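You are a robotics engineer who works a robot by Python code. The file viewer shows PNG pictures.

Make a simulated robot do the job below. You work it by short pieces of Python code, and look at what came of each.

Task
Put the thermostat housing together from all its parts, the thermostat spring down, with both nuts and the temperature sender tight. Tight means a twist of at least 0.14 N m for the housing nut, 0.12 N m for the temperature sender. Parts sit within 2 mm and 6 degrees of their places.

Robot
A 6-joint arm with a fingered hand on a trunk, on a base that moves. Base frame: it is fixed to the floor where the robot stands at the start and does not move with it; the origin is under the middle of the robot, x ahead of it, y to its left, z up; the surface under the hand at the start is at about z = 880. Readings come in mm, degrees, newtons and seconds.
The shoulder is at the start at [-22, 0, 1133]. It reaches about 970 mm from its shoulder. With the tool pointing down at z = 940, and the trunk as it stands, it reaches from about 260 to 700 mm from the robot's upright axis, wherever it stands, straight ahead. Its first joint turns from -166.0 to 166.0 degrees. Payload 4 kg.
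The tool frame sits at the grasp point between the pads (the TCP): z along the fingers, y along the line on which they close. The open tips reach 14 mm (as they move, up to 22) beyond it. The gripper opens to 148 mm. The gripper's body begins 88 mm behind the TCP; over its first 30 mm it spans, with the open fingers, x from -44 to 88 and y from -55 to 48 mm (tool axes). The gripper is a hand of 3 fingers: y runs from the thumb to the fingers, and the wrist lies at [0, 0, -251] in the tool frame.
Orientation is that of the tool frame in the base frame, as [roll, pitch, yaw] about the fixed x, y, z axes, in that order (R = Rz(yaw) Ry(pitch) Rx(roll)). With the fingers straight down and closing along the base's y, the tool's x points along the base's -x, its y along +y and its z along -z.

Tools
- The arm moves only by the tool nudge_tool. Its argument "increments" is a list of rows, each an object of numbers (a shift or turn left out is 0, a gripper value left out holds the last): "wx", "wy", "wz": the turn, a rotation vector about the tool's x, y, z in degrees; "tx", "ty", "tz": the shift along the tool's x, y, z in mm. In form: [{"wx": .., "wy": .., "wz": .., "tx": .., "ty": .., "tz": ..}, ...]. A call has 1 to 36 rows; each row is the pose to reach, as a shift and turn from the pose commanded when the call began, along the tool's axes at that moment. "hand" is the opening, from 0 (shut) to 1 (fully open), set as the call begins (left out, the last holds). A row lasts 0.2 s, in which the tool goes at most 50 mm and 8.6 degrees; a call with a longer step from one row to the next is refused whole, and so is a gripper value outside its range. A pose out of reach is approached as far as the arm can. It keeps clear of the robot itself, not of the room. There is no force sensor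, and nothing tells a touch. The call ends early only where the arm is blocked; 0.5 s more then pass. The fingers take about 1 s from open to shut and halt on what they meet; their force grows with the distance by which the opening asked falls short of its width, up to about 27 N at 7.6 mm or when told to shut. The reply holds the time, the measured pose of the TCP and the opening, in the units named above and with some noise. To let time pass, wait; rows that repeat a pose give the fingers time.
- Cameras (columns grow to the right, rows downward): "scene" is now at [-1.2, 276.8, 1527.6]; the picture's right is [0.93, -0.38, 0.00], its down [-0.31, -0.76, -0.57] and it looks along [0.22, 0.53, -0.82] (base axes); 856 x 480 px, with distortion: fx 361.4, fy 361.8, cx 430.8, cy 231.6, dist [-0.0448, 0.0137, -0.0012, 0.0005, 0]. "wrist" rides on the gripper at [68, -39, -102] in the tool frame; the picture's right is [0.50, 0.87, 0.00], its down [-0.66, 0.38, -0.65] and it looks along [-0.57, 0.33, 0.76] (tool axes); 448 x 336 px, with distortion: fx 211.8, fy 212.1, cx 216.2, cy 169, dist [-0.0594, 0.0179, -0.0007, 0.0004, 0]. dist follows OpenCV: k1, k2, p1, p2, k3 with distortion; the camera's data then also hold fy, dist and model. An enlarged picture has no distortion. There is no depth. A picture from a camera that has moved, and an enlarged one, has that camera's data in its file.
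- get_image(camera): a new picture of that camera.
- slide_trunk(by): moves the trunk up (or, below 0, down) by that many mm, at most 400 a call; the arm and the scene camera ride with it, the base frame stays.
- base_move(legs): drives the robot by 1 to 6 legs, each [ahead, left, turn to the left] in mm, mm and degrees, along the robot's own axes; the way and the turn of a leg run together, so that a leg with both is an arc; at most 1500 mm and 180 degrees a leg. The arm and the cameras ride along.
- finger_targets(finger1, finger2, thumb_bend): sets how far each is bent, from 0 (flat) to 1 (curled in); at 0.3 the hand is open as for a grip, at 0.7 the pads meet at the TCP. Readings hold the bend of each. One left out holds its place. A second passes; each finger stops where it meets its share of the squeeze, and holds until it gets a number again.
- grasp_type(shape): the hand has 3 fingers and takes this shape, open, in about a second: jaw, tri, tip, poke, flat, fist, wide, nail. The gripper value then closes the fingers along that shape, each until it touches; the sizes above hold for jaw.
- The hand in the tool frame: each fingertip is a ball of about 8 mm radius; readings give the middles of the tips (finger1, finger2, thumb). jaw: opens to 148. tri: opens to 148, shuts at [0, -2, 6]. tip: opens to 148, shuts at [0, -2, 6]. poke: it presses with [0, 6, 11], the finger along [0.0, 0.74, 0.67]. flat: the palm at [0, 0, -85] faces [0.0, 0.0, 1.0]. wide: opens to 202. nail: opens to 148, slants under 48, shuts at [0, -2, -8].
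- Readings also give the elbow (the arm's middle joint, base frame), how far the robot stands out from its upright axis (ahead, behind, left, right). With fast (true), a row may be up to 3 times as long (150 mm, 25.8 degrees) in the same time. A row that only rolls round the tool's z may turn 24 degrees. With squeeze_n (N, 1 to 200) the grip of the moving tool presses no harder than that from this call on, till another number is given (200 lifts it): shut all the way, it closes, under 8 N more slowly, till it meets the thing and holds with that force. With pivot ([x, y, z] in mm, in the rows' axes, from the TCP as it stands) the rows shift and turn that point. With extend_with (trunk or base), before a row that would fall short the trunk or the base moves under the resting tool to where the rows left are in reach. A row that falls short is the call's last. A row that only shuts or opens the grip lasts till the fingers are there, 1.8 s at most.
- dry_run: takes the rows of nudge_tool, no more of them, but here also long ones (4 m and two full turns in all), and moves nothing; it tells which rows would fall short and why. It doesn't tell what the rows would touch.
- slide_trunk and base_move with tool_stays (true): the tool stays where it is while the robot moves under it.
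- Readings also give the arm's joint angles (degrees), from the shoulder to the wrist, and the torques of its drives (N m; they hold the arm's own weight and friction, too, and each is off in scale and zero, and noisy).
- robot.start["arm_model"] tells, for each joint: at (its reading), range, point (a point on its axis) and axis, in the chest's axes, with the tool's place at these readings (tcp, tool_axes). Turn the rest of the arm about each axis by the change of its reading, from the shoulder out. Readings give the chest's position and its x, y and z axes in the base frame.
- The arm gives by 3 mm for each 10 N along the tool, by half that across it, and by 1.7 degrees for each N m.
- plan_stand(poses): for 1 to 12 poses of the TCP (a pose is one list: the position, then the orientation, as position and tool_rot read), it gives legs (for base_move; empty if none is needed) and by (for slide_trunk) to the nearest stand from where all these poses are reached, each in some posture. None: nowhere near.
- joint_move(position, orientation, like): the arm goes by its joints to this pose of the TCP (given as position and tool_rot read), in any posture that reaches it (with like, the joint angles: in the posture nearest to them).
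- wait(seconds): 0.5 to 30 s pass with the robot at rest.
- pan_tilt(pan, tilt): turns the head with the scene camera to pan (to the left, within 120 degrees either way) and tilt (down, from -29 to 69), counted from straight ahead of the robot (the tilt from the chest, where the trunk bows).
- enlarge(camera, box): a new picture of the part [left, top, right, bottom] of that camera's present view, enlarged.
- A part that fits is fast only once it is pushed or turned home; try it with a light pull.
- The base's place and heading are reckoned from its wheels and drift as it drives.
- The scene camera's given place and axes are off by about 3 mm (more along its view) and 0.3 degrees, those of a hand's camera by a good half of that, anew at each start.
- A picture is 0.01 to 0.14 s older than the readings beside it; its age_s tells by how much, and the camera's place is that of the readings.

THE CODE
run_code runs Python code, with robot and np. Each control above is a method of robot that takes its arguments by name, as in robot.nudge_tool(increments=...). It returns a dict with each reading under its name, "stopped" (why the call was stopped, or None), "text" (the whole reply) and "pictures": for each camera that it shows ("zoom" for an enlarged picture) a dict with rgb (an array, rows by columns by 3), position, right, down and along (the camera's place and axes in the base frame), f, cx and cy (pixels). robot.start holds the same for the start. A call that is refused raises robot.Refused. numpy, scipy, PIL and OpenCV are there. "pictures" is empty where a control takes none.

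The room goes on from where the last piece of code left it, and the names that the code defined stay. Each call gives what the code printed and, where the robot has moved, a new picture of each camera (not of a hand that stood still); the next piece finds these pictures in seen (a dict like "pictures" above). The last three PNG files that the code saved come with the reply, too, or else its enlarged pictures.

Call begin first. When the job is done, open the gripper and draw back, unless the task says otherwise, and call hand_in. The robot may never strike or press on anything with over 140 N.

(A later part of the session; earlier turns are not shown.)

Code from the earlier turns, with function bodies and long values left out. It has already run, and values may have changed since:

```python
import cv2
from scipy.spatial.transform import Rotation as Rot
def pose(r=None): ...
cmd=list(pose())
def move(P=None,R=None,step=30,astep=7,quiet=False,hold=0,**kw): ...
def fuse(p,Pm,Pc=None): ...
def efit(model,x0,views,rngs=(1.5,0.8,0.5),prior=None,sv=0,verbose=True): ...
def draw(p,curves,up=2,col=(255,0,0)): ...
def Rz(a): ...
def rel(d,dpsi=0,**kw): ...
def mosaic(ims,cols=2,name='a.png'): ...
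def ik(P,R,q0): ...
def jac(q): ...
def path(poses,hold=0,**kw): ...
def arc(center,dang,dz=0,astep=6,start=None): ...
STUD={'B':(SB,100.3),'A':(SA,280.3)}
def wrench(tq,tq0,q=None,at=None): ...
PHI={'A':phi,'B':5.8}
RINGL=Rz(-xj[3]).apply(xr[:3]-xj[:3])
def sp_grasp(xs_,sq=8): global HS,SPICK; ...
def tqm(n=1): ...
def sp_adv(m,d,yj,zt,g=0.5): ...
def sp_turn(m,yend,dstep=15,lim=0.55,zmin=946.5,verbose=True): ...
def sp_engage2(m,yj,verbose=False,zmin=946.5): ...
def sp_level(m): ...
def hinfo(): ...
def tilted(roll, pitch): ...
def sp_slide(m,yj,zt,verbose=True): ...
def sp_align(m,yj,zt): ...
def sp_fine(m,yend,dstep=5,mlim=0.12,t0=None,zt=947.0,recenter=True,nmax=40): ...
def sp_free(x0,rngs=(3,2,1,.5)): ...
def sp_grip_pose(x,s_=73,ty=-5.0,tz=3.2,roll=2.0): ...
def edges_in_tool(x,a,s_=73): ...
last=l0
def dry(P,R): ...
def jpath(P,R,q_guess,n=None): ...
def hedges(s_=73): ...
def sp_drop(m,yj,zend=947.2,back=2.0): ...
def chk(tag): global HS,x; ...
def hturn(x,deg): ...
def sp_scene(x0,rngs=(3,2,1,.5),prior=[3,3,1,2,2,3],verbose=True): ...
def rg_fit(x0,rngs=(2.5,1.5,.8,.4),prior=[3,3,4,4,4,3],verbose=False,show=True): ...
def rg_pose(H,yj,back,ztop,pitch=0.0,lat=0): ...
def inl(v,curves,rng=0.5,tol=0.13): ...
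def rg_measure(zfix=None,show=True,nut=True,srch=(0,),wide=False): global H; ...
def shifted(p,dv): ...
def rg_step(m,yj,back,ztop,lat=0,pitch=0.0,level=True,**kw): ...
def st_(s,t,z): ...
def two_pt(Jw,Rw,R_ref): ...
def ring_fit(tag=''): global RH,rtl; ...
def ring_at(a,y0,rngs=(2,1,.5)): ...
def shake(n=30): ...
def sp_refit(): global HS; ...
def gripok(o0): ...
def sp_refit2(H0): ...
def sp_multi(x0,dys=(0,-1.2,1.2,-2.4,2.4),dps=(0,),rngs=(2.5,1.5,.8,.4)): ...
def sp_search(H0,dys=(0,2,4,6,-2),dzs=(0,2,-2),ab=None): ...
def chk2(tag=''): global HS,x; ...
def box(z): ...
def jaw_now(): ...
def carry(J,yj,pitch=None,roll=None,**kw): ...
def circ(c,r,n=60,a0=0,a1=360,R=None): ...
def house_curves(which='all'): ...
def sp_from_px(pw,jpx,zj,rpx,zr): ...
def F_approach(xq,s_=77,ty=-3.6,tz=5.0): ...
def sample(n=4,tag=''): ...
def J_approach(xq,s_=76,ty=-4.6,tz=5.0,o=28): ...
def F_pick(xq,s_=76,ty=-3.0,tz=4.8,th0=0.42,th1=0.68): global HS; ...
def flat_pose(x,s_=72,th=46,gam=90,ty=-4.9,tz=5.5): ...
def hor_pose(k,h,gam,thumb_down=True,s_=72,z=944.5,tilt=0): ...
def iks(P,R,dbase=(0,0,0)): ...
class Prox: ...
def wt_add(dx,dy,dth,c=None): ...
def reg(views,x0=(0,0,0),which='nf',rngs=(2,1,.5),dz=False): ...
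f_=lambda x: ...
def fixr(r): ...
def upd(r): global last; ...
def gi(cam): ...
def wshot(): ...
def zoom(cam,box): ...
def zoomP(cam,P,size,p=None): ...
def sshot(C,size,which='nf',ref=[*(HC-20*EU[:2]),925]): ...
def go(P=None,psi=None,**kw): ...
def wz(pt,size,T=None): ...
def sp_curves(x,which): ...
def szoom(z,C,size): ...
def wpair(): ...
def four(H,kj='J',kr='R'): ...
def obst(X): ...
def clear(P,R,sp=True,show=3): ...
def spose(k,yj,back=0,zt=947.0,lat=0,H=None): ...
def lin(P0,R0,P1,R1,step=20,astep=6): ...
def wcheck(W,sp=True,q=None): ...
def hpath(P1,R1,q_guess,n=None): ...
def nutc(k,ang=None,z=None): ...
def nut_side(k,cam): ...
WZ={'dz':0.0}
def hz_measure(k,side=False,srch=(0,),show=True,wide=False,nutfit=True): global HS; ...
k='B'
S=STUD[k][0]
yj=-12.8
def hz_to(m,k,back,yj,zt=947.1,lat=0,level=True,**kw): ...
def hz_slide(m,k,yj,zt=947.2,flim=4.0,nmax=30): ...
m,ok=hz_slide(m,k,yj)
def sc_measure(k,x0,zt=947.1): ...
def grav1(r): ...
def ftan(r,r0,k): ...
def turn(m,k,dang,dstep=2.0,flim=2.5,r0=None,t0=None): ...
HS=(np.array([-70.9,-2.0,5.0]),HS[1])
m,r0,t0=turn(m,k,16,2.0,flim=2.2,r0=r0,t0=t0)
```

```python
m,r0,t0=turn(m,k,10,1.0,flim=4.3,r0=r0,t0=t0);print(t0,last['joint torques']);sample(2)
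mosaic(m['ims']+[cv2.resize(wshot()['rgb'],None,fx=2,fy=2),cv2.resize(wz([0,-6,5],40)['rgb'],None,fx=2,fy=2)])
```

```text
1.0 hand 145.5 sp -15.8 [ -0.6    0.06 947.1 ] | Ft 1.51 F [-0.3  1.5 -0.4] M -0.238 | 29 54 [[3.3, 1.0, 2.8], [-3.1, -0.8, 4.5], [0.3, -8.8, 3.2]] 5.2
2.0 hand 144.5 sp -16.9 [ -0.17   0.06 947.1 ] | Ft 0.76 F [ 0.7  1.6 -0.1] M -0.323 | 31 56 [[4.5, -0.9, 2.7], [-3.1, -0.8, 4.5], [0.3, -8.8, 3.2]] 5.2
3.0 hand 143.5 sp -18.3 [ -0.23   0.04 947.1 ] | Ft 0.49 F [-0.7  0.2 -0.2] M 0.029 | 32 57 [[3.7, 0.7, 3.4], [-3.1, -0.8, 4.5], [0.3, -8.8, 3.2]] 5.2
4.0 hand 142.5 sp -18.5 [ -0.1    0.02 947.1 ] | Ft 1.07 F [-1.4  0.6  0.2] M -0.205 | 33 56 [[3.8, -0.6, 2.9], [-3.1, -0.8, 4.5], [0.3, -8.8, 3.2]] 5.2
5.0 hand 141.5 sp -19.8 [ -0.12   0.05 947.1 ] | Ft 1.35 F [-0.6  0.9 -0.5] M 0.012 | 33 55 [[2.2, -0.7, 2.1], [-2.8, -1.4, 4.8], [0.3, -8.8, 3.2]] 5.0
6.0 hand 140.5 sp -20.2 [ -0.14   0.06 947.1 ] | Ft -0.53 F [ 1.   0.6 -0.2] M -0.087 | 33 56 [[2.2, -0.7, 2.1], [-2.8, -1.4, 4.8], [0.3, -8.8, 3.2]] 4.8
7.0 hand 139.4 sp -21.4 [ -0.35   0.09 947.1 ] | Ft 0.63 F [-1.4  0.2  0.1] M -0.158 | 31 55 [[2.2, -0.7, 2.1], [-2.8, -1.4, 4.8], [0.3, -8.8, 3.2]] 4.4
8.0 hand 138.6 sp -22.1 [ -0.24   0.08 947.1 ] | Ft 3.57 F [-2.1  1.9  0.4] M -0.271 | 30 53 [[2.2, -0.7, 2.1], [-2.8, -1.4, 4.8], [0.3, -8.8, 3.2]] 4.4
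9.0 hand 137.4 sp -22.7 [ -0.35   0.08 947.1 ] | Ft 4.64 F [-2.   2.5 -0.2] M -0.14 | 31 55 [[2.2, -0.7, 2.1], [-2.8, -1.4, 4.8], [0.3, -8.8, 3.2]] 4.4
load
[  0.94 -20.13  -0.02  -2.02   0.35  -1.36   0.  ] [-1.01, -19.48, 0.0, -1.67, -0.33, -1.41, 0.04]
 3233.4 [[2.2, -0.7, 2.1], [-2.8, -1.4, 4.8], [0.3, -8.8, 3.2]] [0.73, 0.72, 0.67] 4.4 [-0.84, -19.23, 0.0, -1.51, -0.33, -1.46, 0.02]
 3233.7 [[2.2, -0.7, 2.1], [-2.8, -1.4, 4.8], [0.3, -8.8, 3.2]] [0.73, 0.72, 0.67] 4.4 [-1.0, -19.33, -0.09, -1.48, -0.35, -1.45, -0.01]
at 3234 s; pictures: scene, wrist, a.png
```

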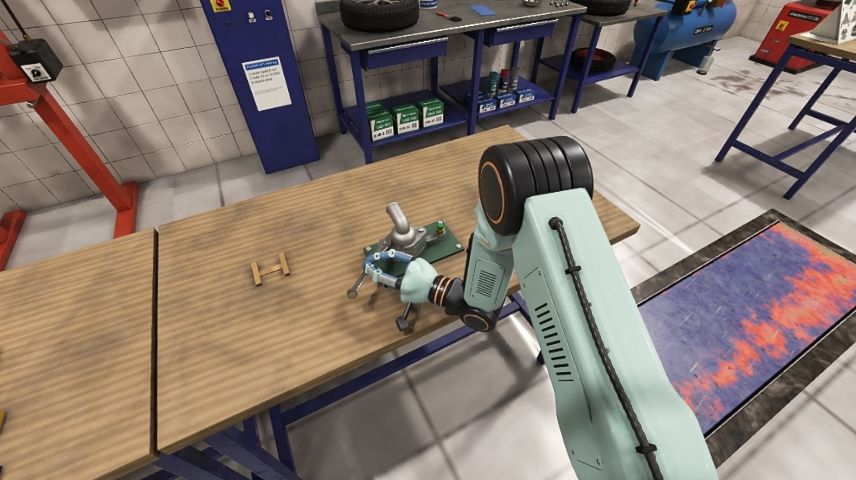

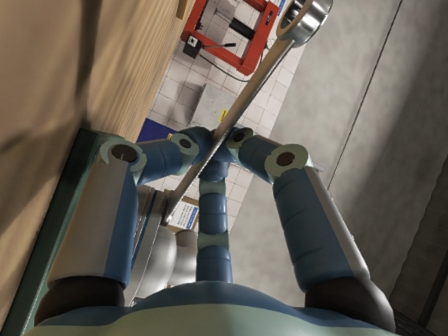

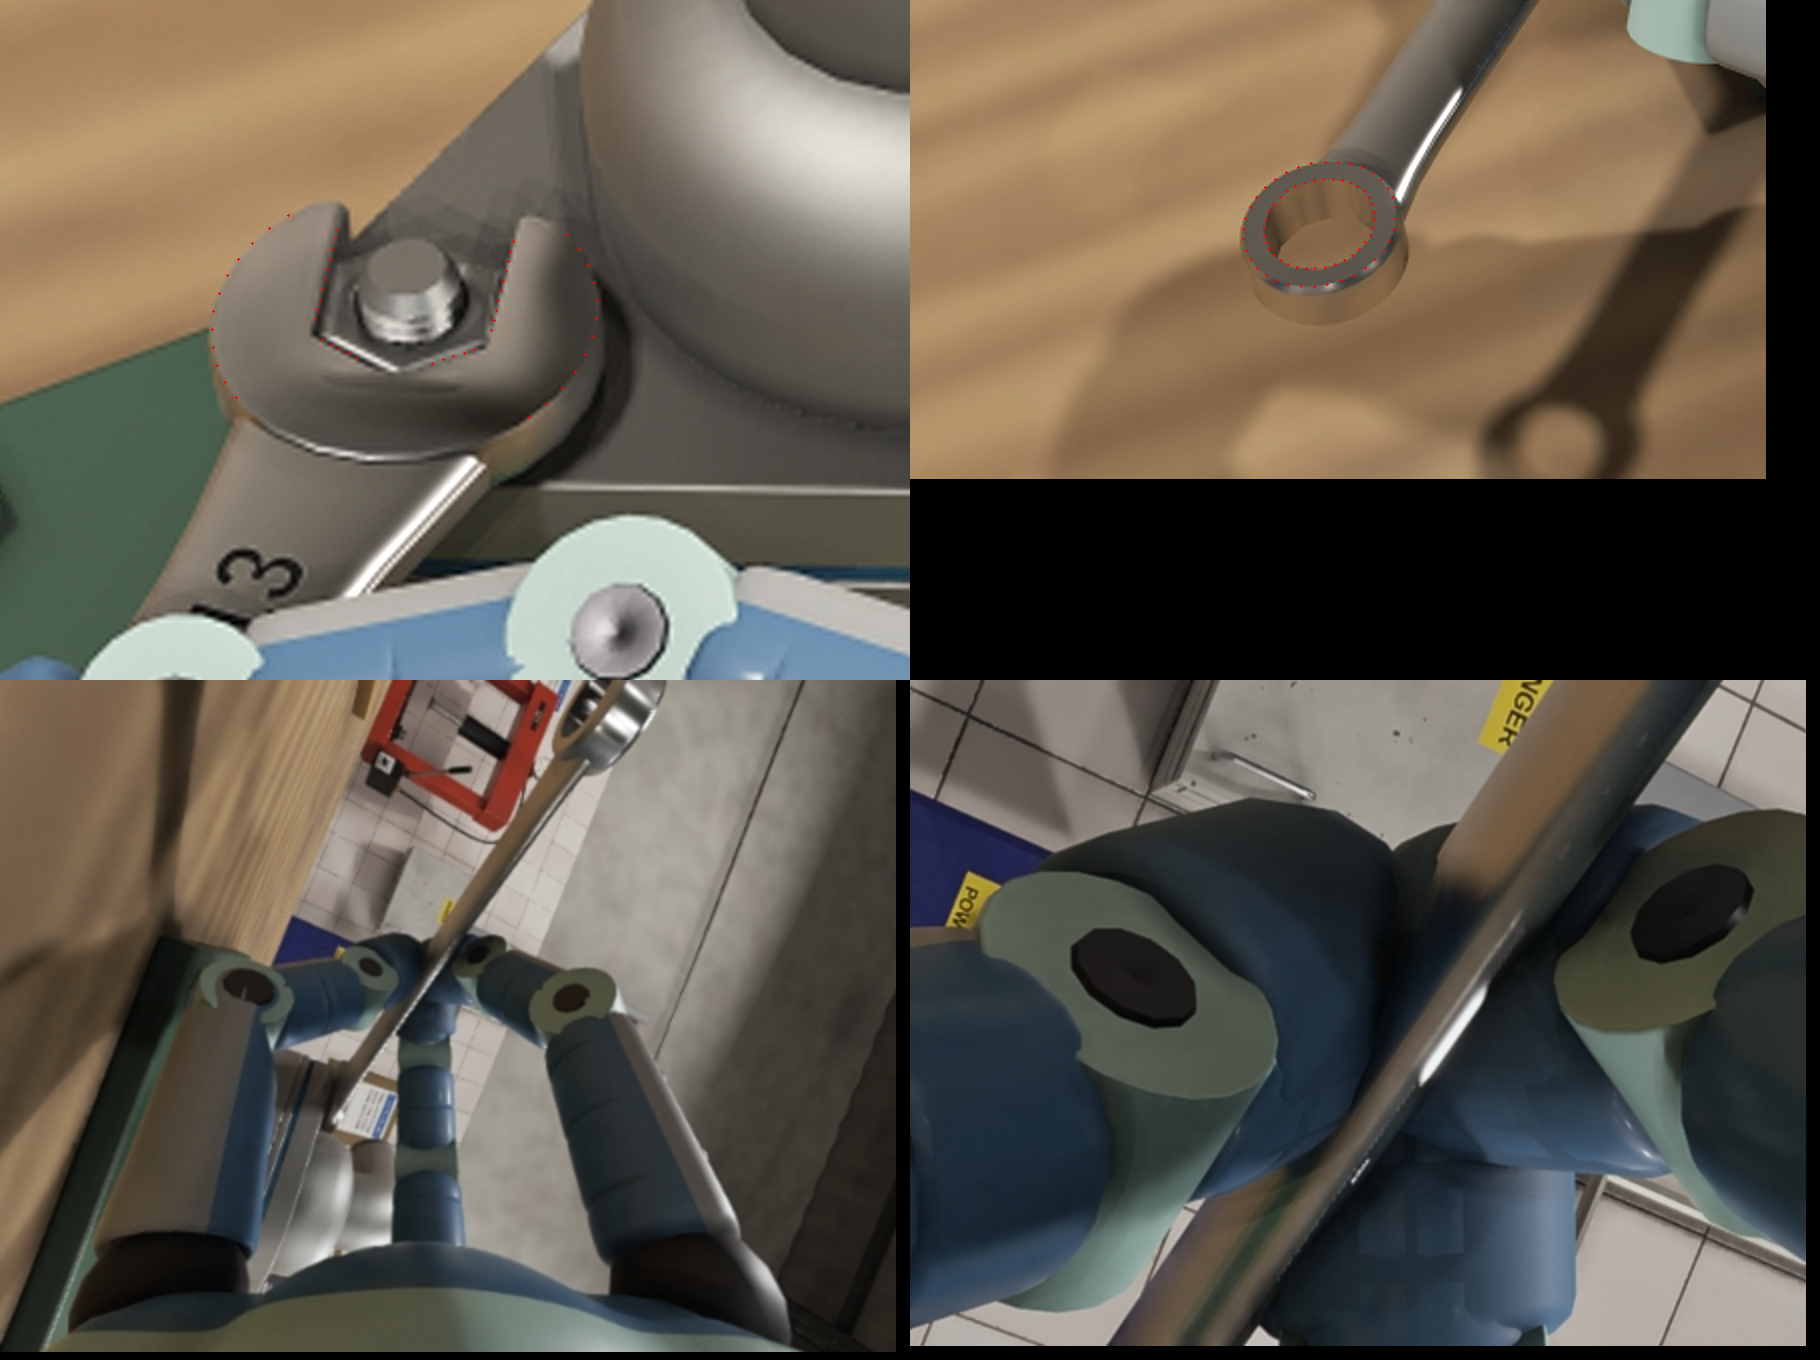

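```python
def grip_now(m):
    T_=fuse(wshot(),pose()[0],cmd[0]);x=m['x'];R_=Rot.from_rotvec(x[3:],degrees=True);o=np.r_[WZ['off'][:2]*0+[-0.5,-0.6],0]
    return [T_[1].inv().apply(x[:3]-o+R_.apply(Rz(-15.4).apply([-s_,0,-1.5]))-T_[0]).round(1) for s_ in (0,72)]
def f3(tq,t0,k):
    S=STUD[k][0];P_=np.array(last['position']);e=P_-[S[0],S[1],P_[2]];e/=np.linalg.norm(e);t=np.array([e[1],-e[0],0]);F=wrench(tq,t0);return np.array([F@t,F@e,F[2]])
print(grip_now(m));tq=tqm(6);print(tq.round(2),t0.round(2),'tangential, outward, up',f3(tq,t0,k).round(2),wrench(tq,t0,at=[*S[:2],944]).round(2))
print(jac(np.array(last['joint angles']))[[0,1,2,5]].round(2))
```

```text
[array([-72. ,  -4. ,   6.5]), array([-0.3, -5.6,  0.9])]
[ -0.92 -19.2   -0.01  -1.39  -0.39  -1.46   0.01] [  0.94 -20.13  -0.02  -2.02   0.35  -1.36   0.  ] tangential, outward, up [ 0.87  3.05 -0.08] [-2.11  2.74  0.03 -0.16]
[[ 0.16 -0.18 -0.34  0.18  0.01  0.  ]
 [-0.59  0.01  0.02 -0.17 -0.01 -0.  ]
 [-0.02 -0.56 -0.22  0.02 -0.25 -0.  ]
 [-0.99 -0.01 -0.01 -1.   -0.07  0.  ]]
at 3235 s; pictures: scene, wrist
```

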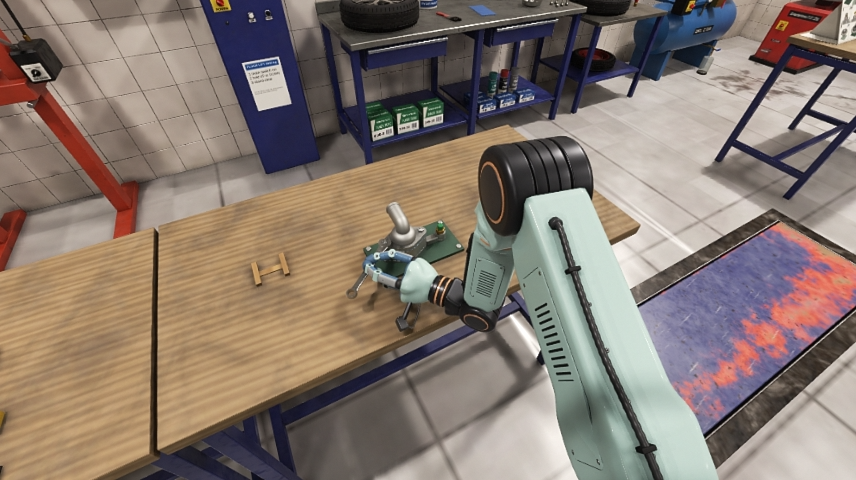

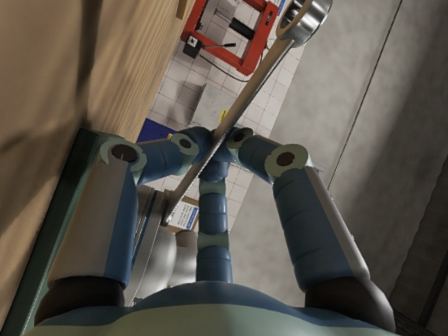

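```python
e_=cmd[0]-[S[0],S[1],cmd[0][2]];e_/=np.linalg.norm(e_)
rel(-e_*0.9,quiet=True,hold=2);tq=tqm(5);print(tq.round(2),f3(tq,t0,k).round(2),last['fingertips'],last['opening'])
m=sc_measure(k,m['x']);print(m['rl'],m['e'],grip_now(m))
T_=fuse(wshot(),pose()[0],cmd[0]);zs=sshot(T_[0],70)
cv_=[circ(T_[0]+T_[1].apply(t)+[-0.5,-0.6,0],8,30) for t in last['fingertips']]
R_=Rot.from_rotvec(m['x'][3:],degrees=True)
cv_+=[np.array([m['x'][:3]+R_.apply(Rz(-15.4).apply([-s_,w_,0])) for s_ in np.linspace(30,120,60)]) for w_ in (-6,6)]
mosaic([draw(zs,cv_,up=2),cv2.resize(wz([0,-6,5],40)['rgb'],None,fx=2,fy=2)],cols=1)
```

```text
[  0.16 -19.59  -0.01  -1.99   0.24  -1.42  -0.  ] [ 1.06  0.62 -0.1 ] [[2.2, -0.7, 2.1], [-2.8, -1.4, 4.8], [0.3, -8.8, 3.2]] 4.4
[ -0.06   0.08 947.1 ] [  0.    0.  -23.6] [array([-70.8,  -4.3,   5.8]), array([ 1.1, -5.8,  1.4])]
at 3237 s; pictures: scene, wrist, a.png
```

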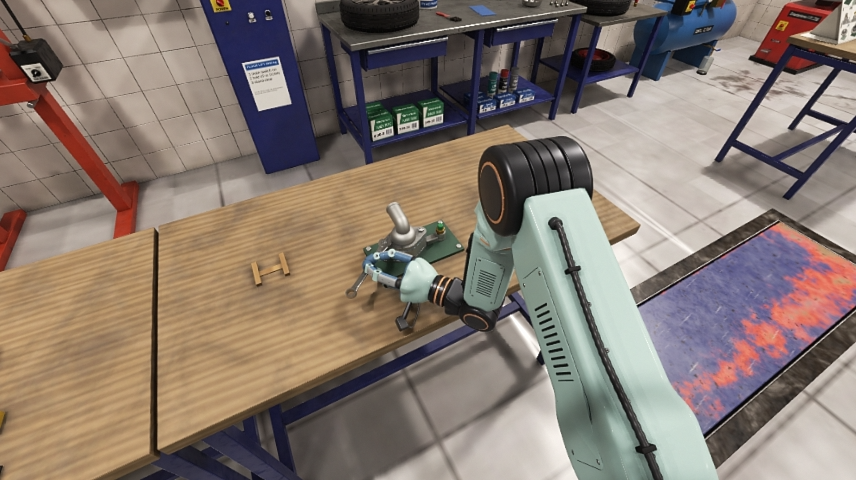

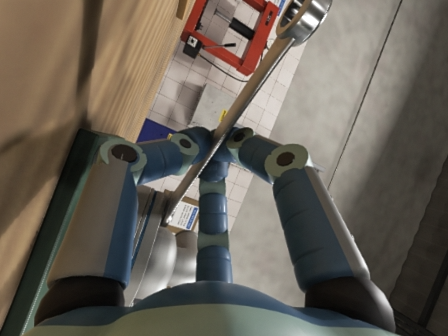

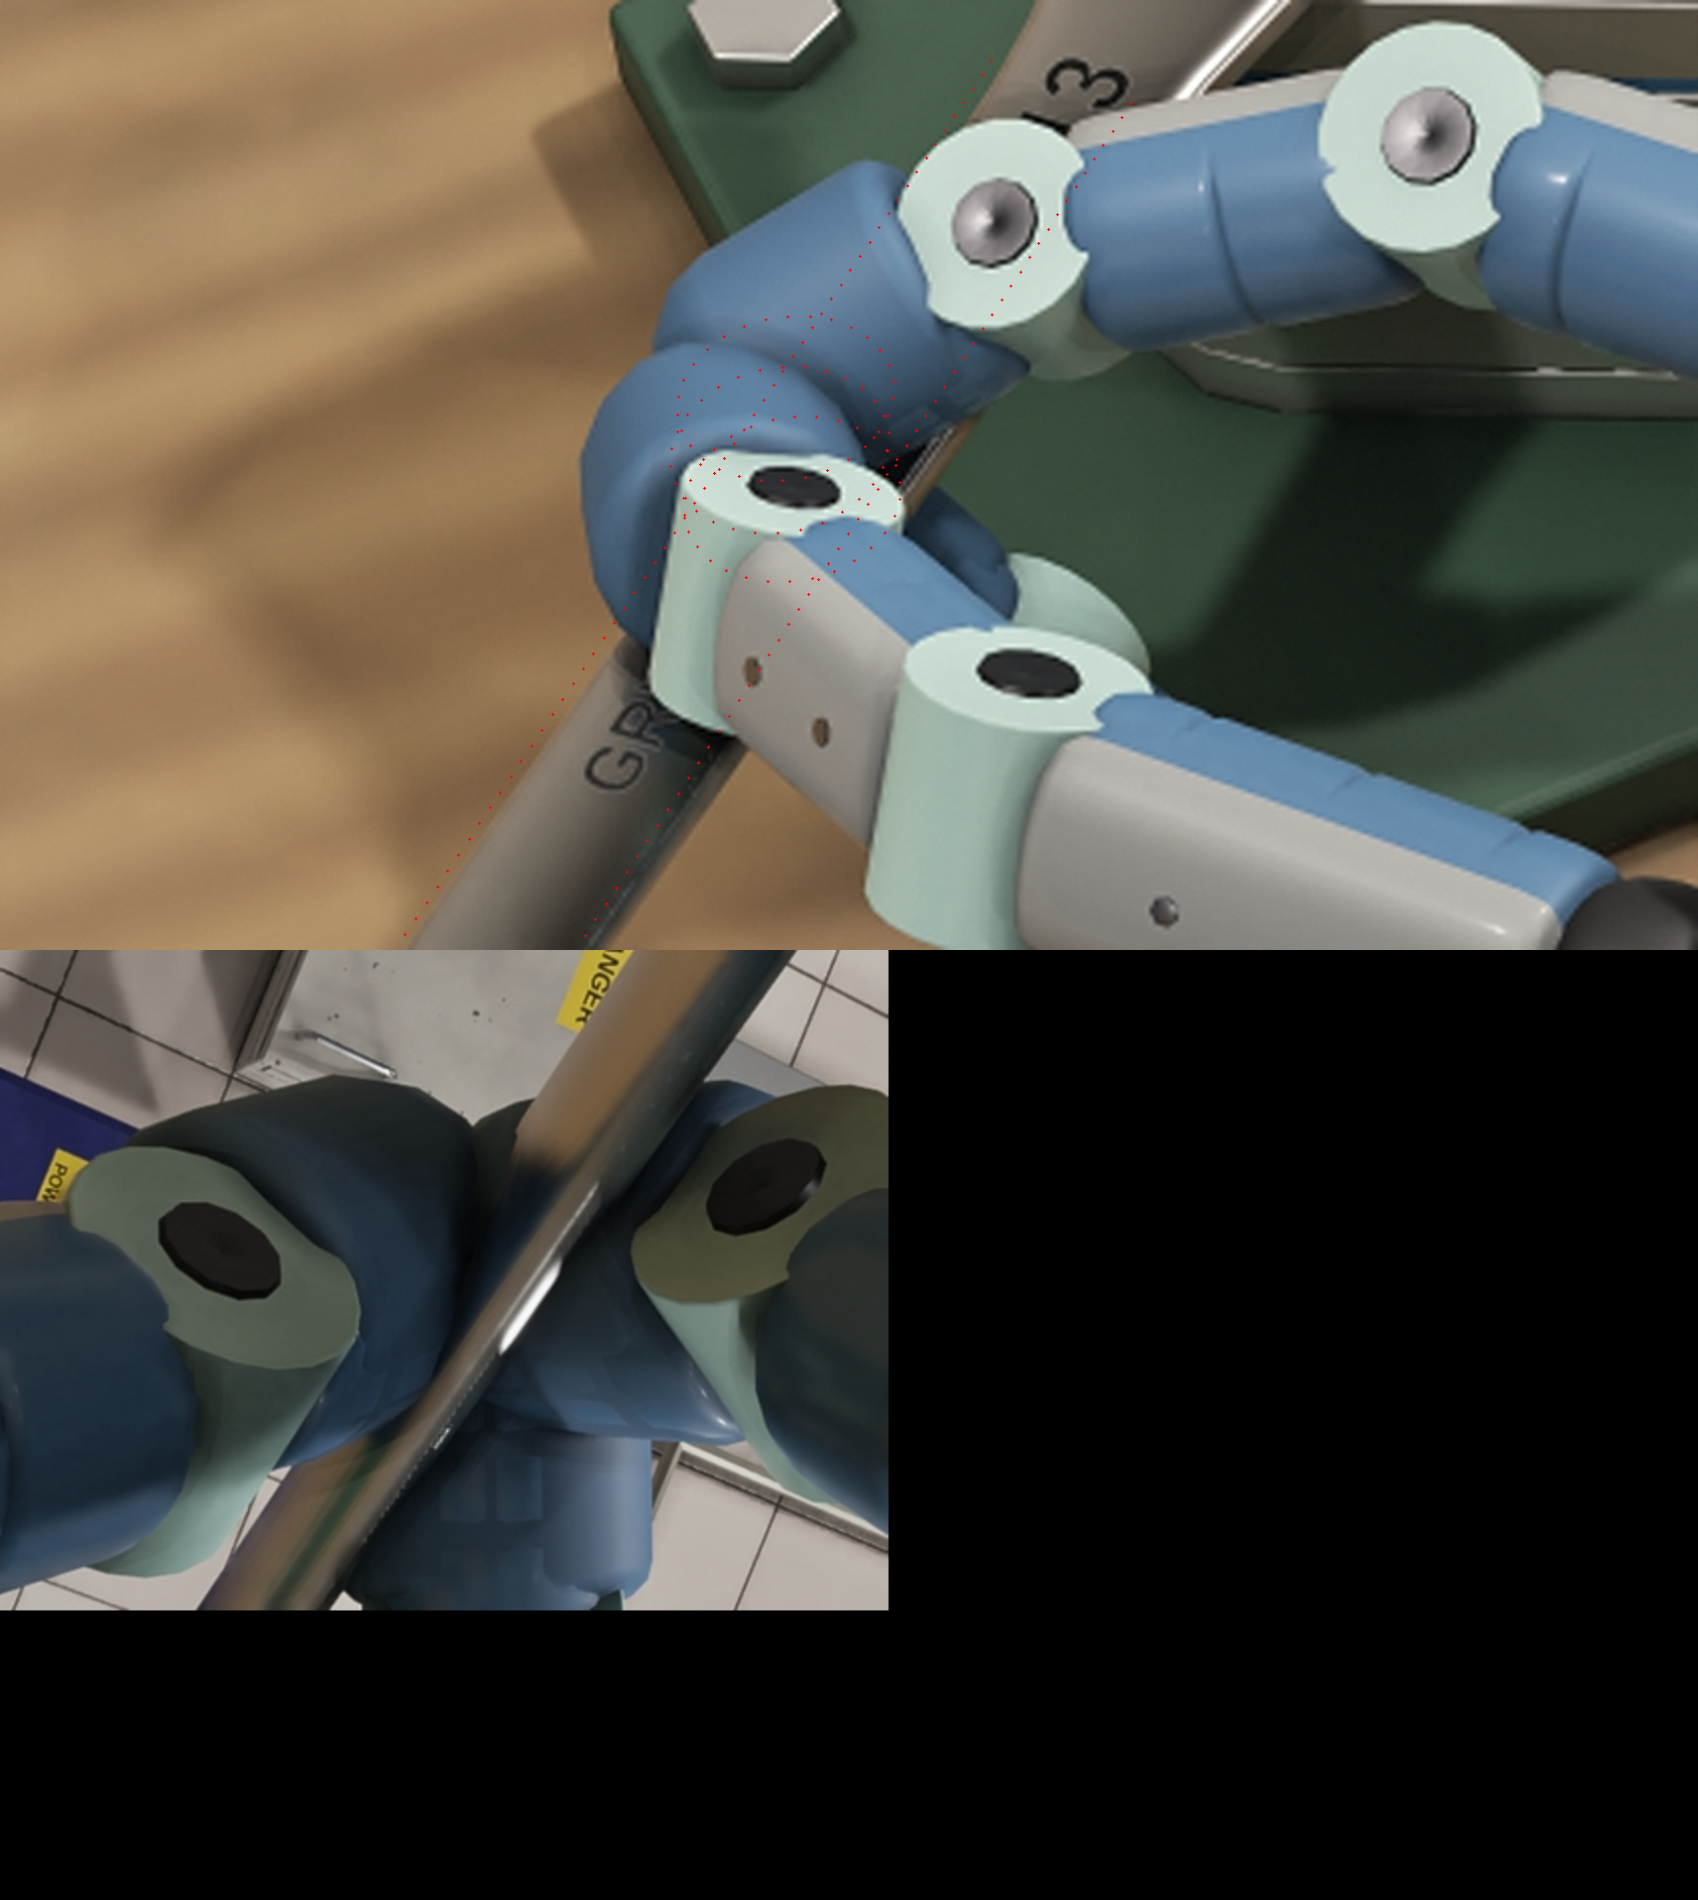

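```python
def turn2(m,k,dang,dstep=1.0,flim=4.0,t0=None,fr0=0.0,n=2):
    S=STUD[k][0];o0=last['opening'];done=0;t0=tqm(3) if t0 is None else t0;F=f3(last['joint torques'],t0,k);LOG=[]
    while done<dang-1e-6:
        d=min(dstep if F[0]<1.5 else min(dstep,1.0),dang-done);e_=cmd[0]-[S[0],S[1],cmd[0][2]];e_/=np.linalg.norm(e_)
        c=-e_*np.clip((F[1]-fr0)*0.15+(0.3*(-0.9-m['rl'][0]) if m['rl'][0]<-0.9 and m['nj']>=20 else 0),-.4,.4)
        W_=arc(S,-d,astep=1.0,start=(cmd[0]+c,cmd[1]));cl=clear(*W_[-1],2,1)[0];assert cl[0]>2,cl
        path(W_,hold=2);done+=d;x0=m['x'].copy();x0[3:]=(Rz(-d)*Rot.from_rotvec(x0[3:],degrees=True)).as_rotvec(degrees=True)
        tq=tqm(n);F=f3(tq,t0,k);W=wrench(tq,t0,at=[*S[:2],944]);m=sc_measure(k,x0);g=grip_now(m)[1];TQLOG.append((k,m['e'][2],dict(last),tq))
        print(round(done,1),'hand',round(last['tool_rot'][2],1),'sp',round(m['e'][2],1),m['rl'][:2].round(2),'| tan,out,up',F.round(1),'M',W[3].round(2),'| grip',g,m['nj'],m['nr'],last['fingertips'],last['opening'])
        if abs(last['opening']-o0)>2 or g[2]<-3.5: print('grip changed');break
        if F[0]>flim: print('load');break
    return m,t0
TQLOG=[];t1=tqm(4)
m,t1=turn2(m,k,10,1.0,flim=3.5,t0=t1,fr0=-0.5)
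mosaic(m['ims']+[cv2.resize(wshot()['rgb'],None,fx=2,fy=2),cv2.resize(wz([0,-6,5],40)['rgb'],None,fx=2,fy=2)])
```

```text
1.0 hand 136.5 sp -24.1 [-0.05  0.09] | tan,out,up [ 0.2 -0.8  0.1] M -0.22 | grip [ 0.4 -5.9  1.4] 32 53 [[2.2, -0.7, 2.1], [-2.8, -1.4, 4.8], [0.3, -8.8, 3.2]] 4.4
2.0 hand 135.7 sp -25.0 [0.08 0.13] | tan,out,up [-1.  -0.8 -0.1] M -0.02 | grip [ 0.2 -6.1  0.8] 28 52 [[2.2, -0.7, 2.1], [-2.8, -1.4, 4.8], [0.3, -8.8, 3.2]] 4.4
3.0 hand 134.6 sp -25.8 [0.08 0.15] | tan,out,up [ 0.2 -1.4 -0. ] M -0.09 | grip [ 0.7 -5.9  0.8] 30 54 [[2.2, -0.7, 2.1], [-2.8, -1.4, 4.8], [0.3, -8.8, 3.2]] 4.4
4.0 hand 133.6 sp -26.6 [0.04 0.13] | tan,out,up [ 0.8 -1.2  0.1] M -0.1 | grip [ 0.6 -5.6  1. ] 30 53 [[2.2, -0.7, 2.1], [-2.8, -1.4, 4.8], [0.3, -8.8, 3.2]] 4.4
5.0 hand 132.5 sp -27.6 [0.09 0.15] | tan,out,up [ 0.1 -0.7  0.3] M -0.02 | grip [ 0.3 -6.   1.2] 28 52 [[2.2, -0.7, 2.1], [-2.8, -1.4, 4.8], [0.3, -8.8, 3.2]] 4.4
6.0 hand 131.5 sp -28.5 [-0.19  0.18] | tan,out,up [ 0.7 -0.7  0.2] M -0.12 | grip [ 1.  -6.1  1.3] 27 49 [[2.2, -0.7, 2.1], [-2.8, -1.4, 4.8], [0.3, -8.8, 3.2]] 4.4
7.0 hand 130.4 sp -29.3 [0.13 0.21] | tan,out,up [ 0.8 -1.3  0.2] M -0.19 | grip [ 0.3 -5.8  0.7] 32 48 [[2.2, -0.7, 2.1], [-2.8, -1.4, 4.8], [0.3, -8.8, 3.2]] 4.4
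8.0 hand 129.4 sp -30.6 [0.09 0.21] | tan,out,up [-1.1  0.2  0.1] M 0.01 | grip [ 0.2 -5.8  1.1] 26 42 [[2.2, -0.7, 2.1], [-2.8, -1.4, 4.8], [0.3, -8.8, 3.2]] 4.3
9.0 hand 128.4 sp -31.1 [0.16 0.16] | tan,out,up [-0.6 -0.4  0.1] M 0.06 | grip [ 0.6 -5.7  0.8] 22 47 [[2.2, -0.7, 2.1], [-2.8, -1.4, 4.8], [0.3, -8.8, 3.2]] 4.3
10.0 hand 127.4 sp -32.1 [0.18 0.24] | tan,out,up [-0.5  0.6  0.1] M 0.02 | grip [ 0.5 -6.1  0.5] 26 44 [[2.2, -0.7, 2.1], [-2.8, -1.4, 4.8], [0.3, -8.8, 3.2]] 4.3
at 3248 s; pictures: scene, wrist, a.png
```

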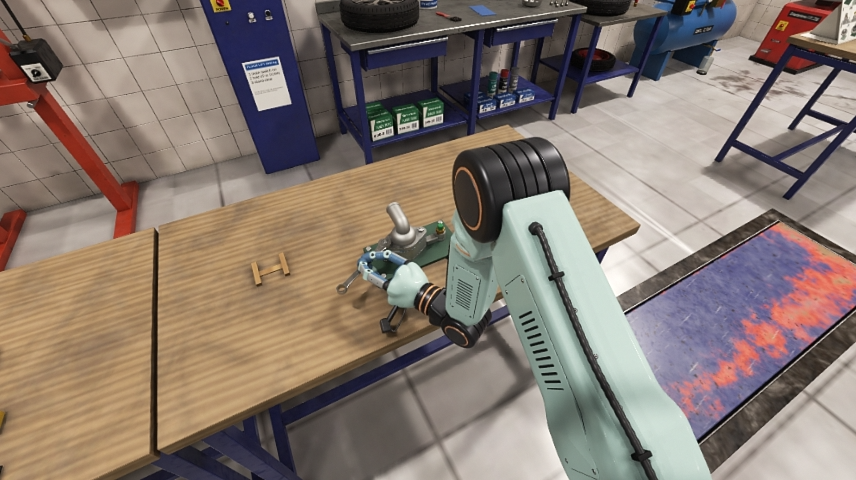

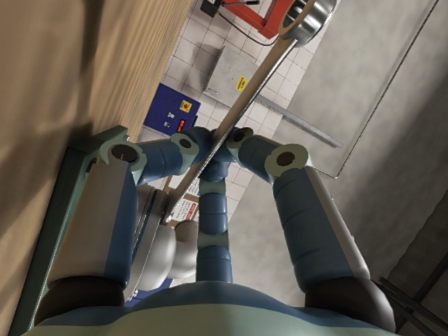

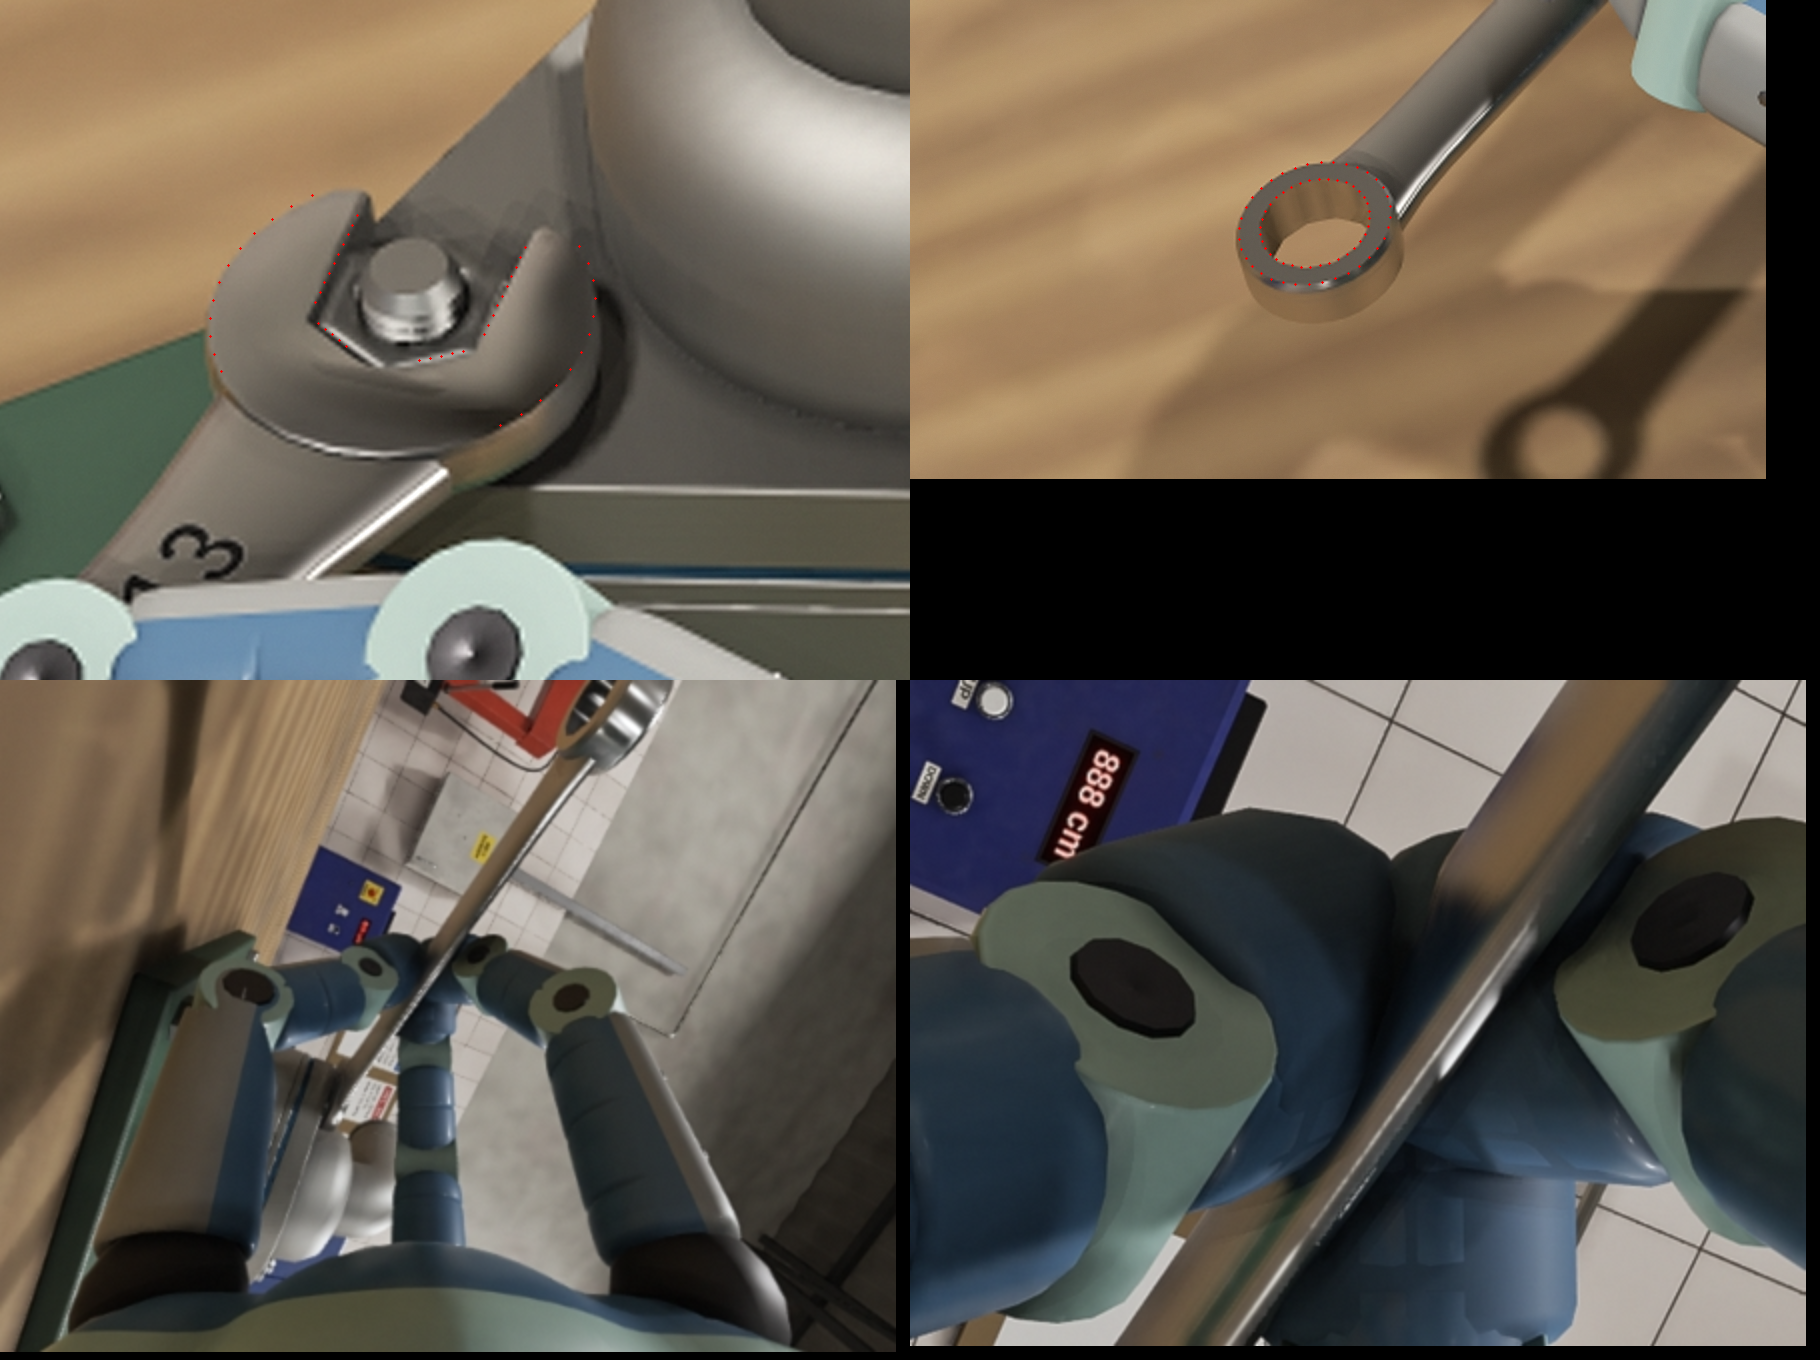

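```python
for yj_ in (-40,-50,-60,-70,-80):
    W_=arc(S,yj_+32,astep=10);print(yj_,clear(*W_[-1],2,2),ik(*W_[-1],last['joint angles'])[0].round())
m,t1=turn2(m,k,24,2.0,flim=3.0,t0=t1,fr0=-0.5)
mosaic(m['ims']+[cv2.resize(wshot()['rgb'],None,fx=2,fy=2),cv2.resize(wz([0,-6,5],40)['rgb'],None,fx=2,fy=2)])
```

```text
-40 [(11.5, 'thk', 'plate'), (13.3, 'thk', 'bench')] [ -7.  52.   0. 121. -22. -90.   0.]
-50 [(13.3, 'thk', 'bench'), (14.0, 'sp35', 'house')] [-14.  52.   0. 121.  -6. -90.  -0.]
-60 [(13.3, 'thk', 'bench'), (14.0, 'sp35', 'house')] [-20.  53.   0. 118.  11. -88.  -2.]
-70 [(13.3, 'thk', 'bench'), (14.0, 'sp35', 'house')] [-25.  54.   0. 113.  26. -86.  -4.]
-80 [(13.3, 'thk', 'bench'), (14.0, 'sp35', 'house')] [-29.  55.   0. 106.  40. -83.  -9.]
2.0 hand 125.2 sp -33.8 [0.25 0.27] | tan,out,up [0.9 0.7 0.1] M -0.19 | grip [ 0.4 -6.2  0.7] 24 43 [[2.2, -0.7, 2.1], [-2.8, -1.4, 4.8], [0.3, -8.8, 3.2]] 4.4
4.0 hand 123.3 sp -35.5 [0.29 0.28] | tan,out,up [1.1 1.8 0.2] M -0.1 | grip [ 0.2 -5.9 -0. ] 25 44 [[2.2, -0.7, 2.1], [-4.7, -0.3, 5.3], [0.3, -8.8, 3.2]] 4.4
6.0 hand 121.2 sp -37.4 [0.35 0.33] | tan,out,up [1.8 0.8 0.3] M -0.22 | grip [ 0.3 -5.7  0.1] 27 44 [[2.2, -0.7, 2.1], [-4.7, -0.3, 5.3], [0.3, -8.8, 3.2]] 4.4
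7.0 hand 120.4 sp -38.7 [0.34 0.3 ] | tan,out,up [1.3 0.9 0.2] M -0.09 | grip [ 0.6 -6.2 -0.1] 25 44 [[2.2, -0.7, 2.1], [-4.7, -0.3, 5.3], [0.3, -8.8, 3.2]] 4.4
9.0 hand 118.1 sp -40.0 [-0.32  0.34] | tan,out,up [ 1.7 -0.7 -0. ] M -0.07 | grip [ 1.7 -6.  -0.7] 25 48 [[2.2, -0.7, 2.1], [-2.6, -1.4, 4.7], [0.3, -8.8, 3.2]] 4.4
10.0 hand 117.3 sp -41.0 [0.33 0.33] | tan,out,up [ 2.1 -0.9  0. ] M -0.14 | grip [ 0.5 -6.2  0.2] 27 48 [[2.2, -0.7, 2.1], [-2.6, -1.4, 4.7], [0.3, -8.8, 3.2]] 4.4
11.0 hand 116.3 sp -42.0 [0.33 0.3 ] | tan,out,up [ 1.7 -1.5  0.1] M -0.2 | grip [ 0.8 -6.2 -0.5] 26 47 [[2.2, -0.7, 2.1], [-2.6, -1.4, 4.7], [0.3, -8.8, 3.2]] 4.4
12.0 hand 115.3 sp -43.2 [0.37 0.38] | tan,out,up [2.  0.3 0.1] M -0.07 | grip [ 1.  -6.1 -0. ] 25 48 [[2.2, -0.7, 2.1], [-3.8, -1.0, 4.9], [0.3, -8.8, 3.2]] 4.6
13.0 hand 114.5 sp -43.8 [0.34 0.39] | tan,out,up [ 1.6 -0.3  0.1] M -0.06 | grip [ 1.2 -5.8 -0.4] 25 48 [[2.2, -0.7, 2.1], [-3.2, -0.7, 5.6], [0.3, -8.8, 3.2]] 4.6
14.0 hand 113.5 sp -44.6 [0.36 0.43] | tan,out,up [ 0.  -0.6  0.1] M 0.02 | grip [ 1.  -5.7 -0.7] 27 46 [[2.2, -0.7, 2.1], [-3.2, -0.7, 5.6], [0.3, -8.8, 3.2]] 4.4
16.0 hand 111.0 sp -43.8 [-0.73  0.6 ] | tan,out,up [-2.7  1.2  0. ] M 0.48 | grip [ 1.8 -5.7 -5.1] 17 6 [[2.7, 0.8, 3.7], [-4.0, -0.5, 4.7], [-0.3, -9.5, 3.8]] 2.7
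grip changed
at 3261 s; pictures: scene, wrist, a.png
```

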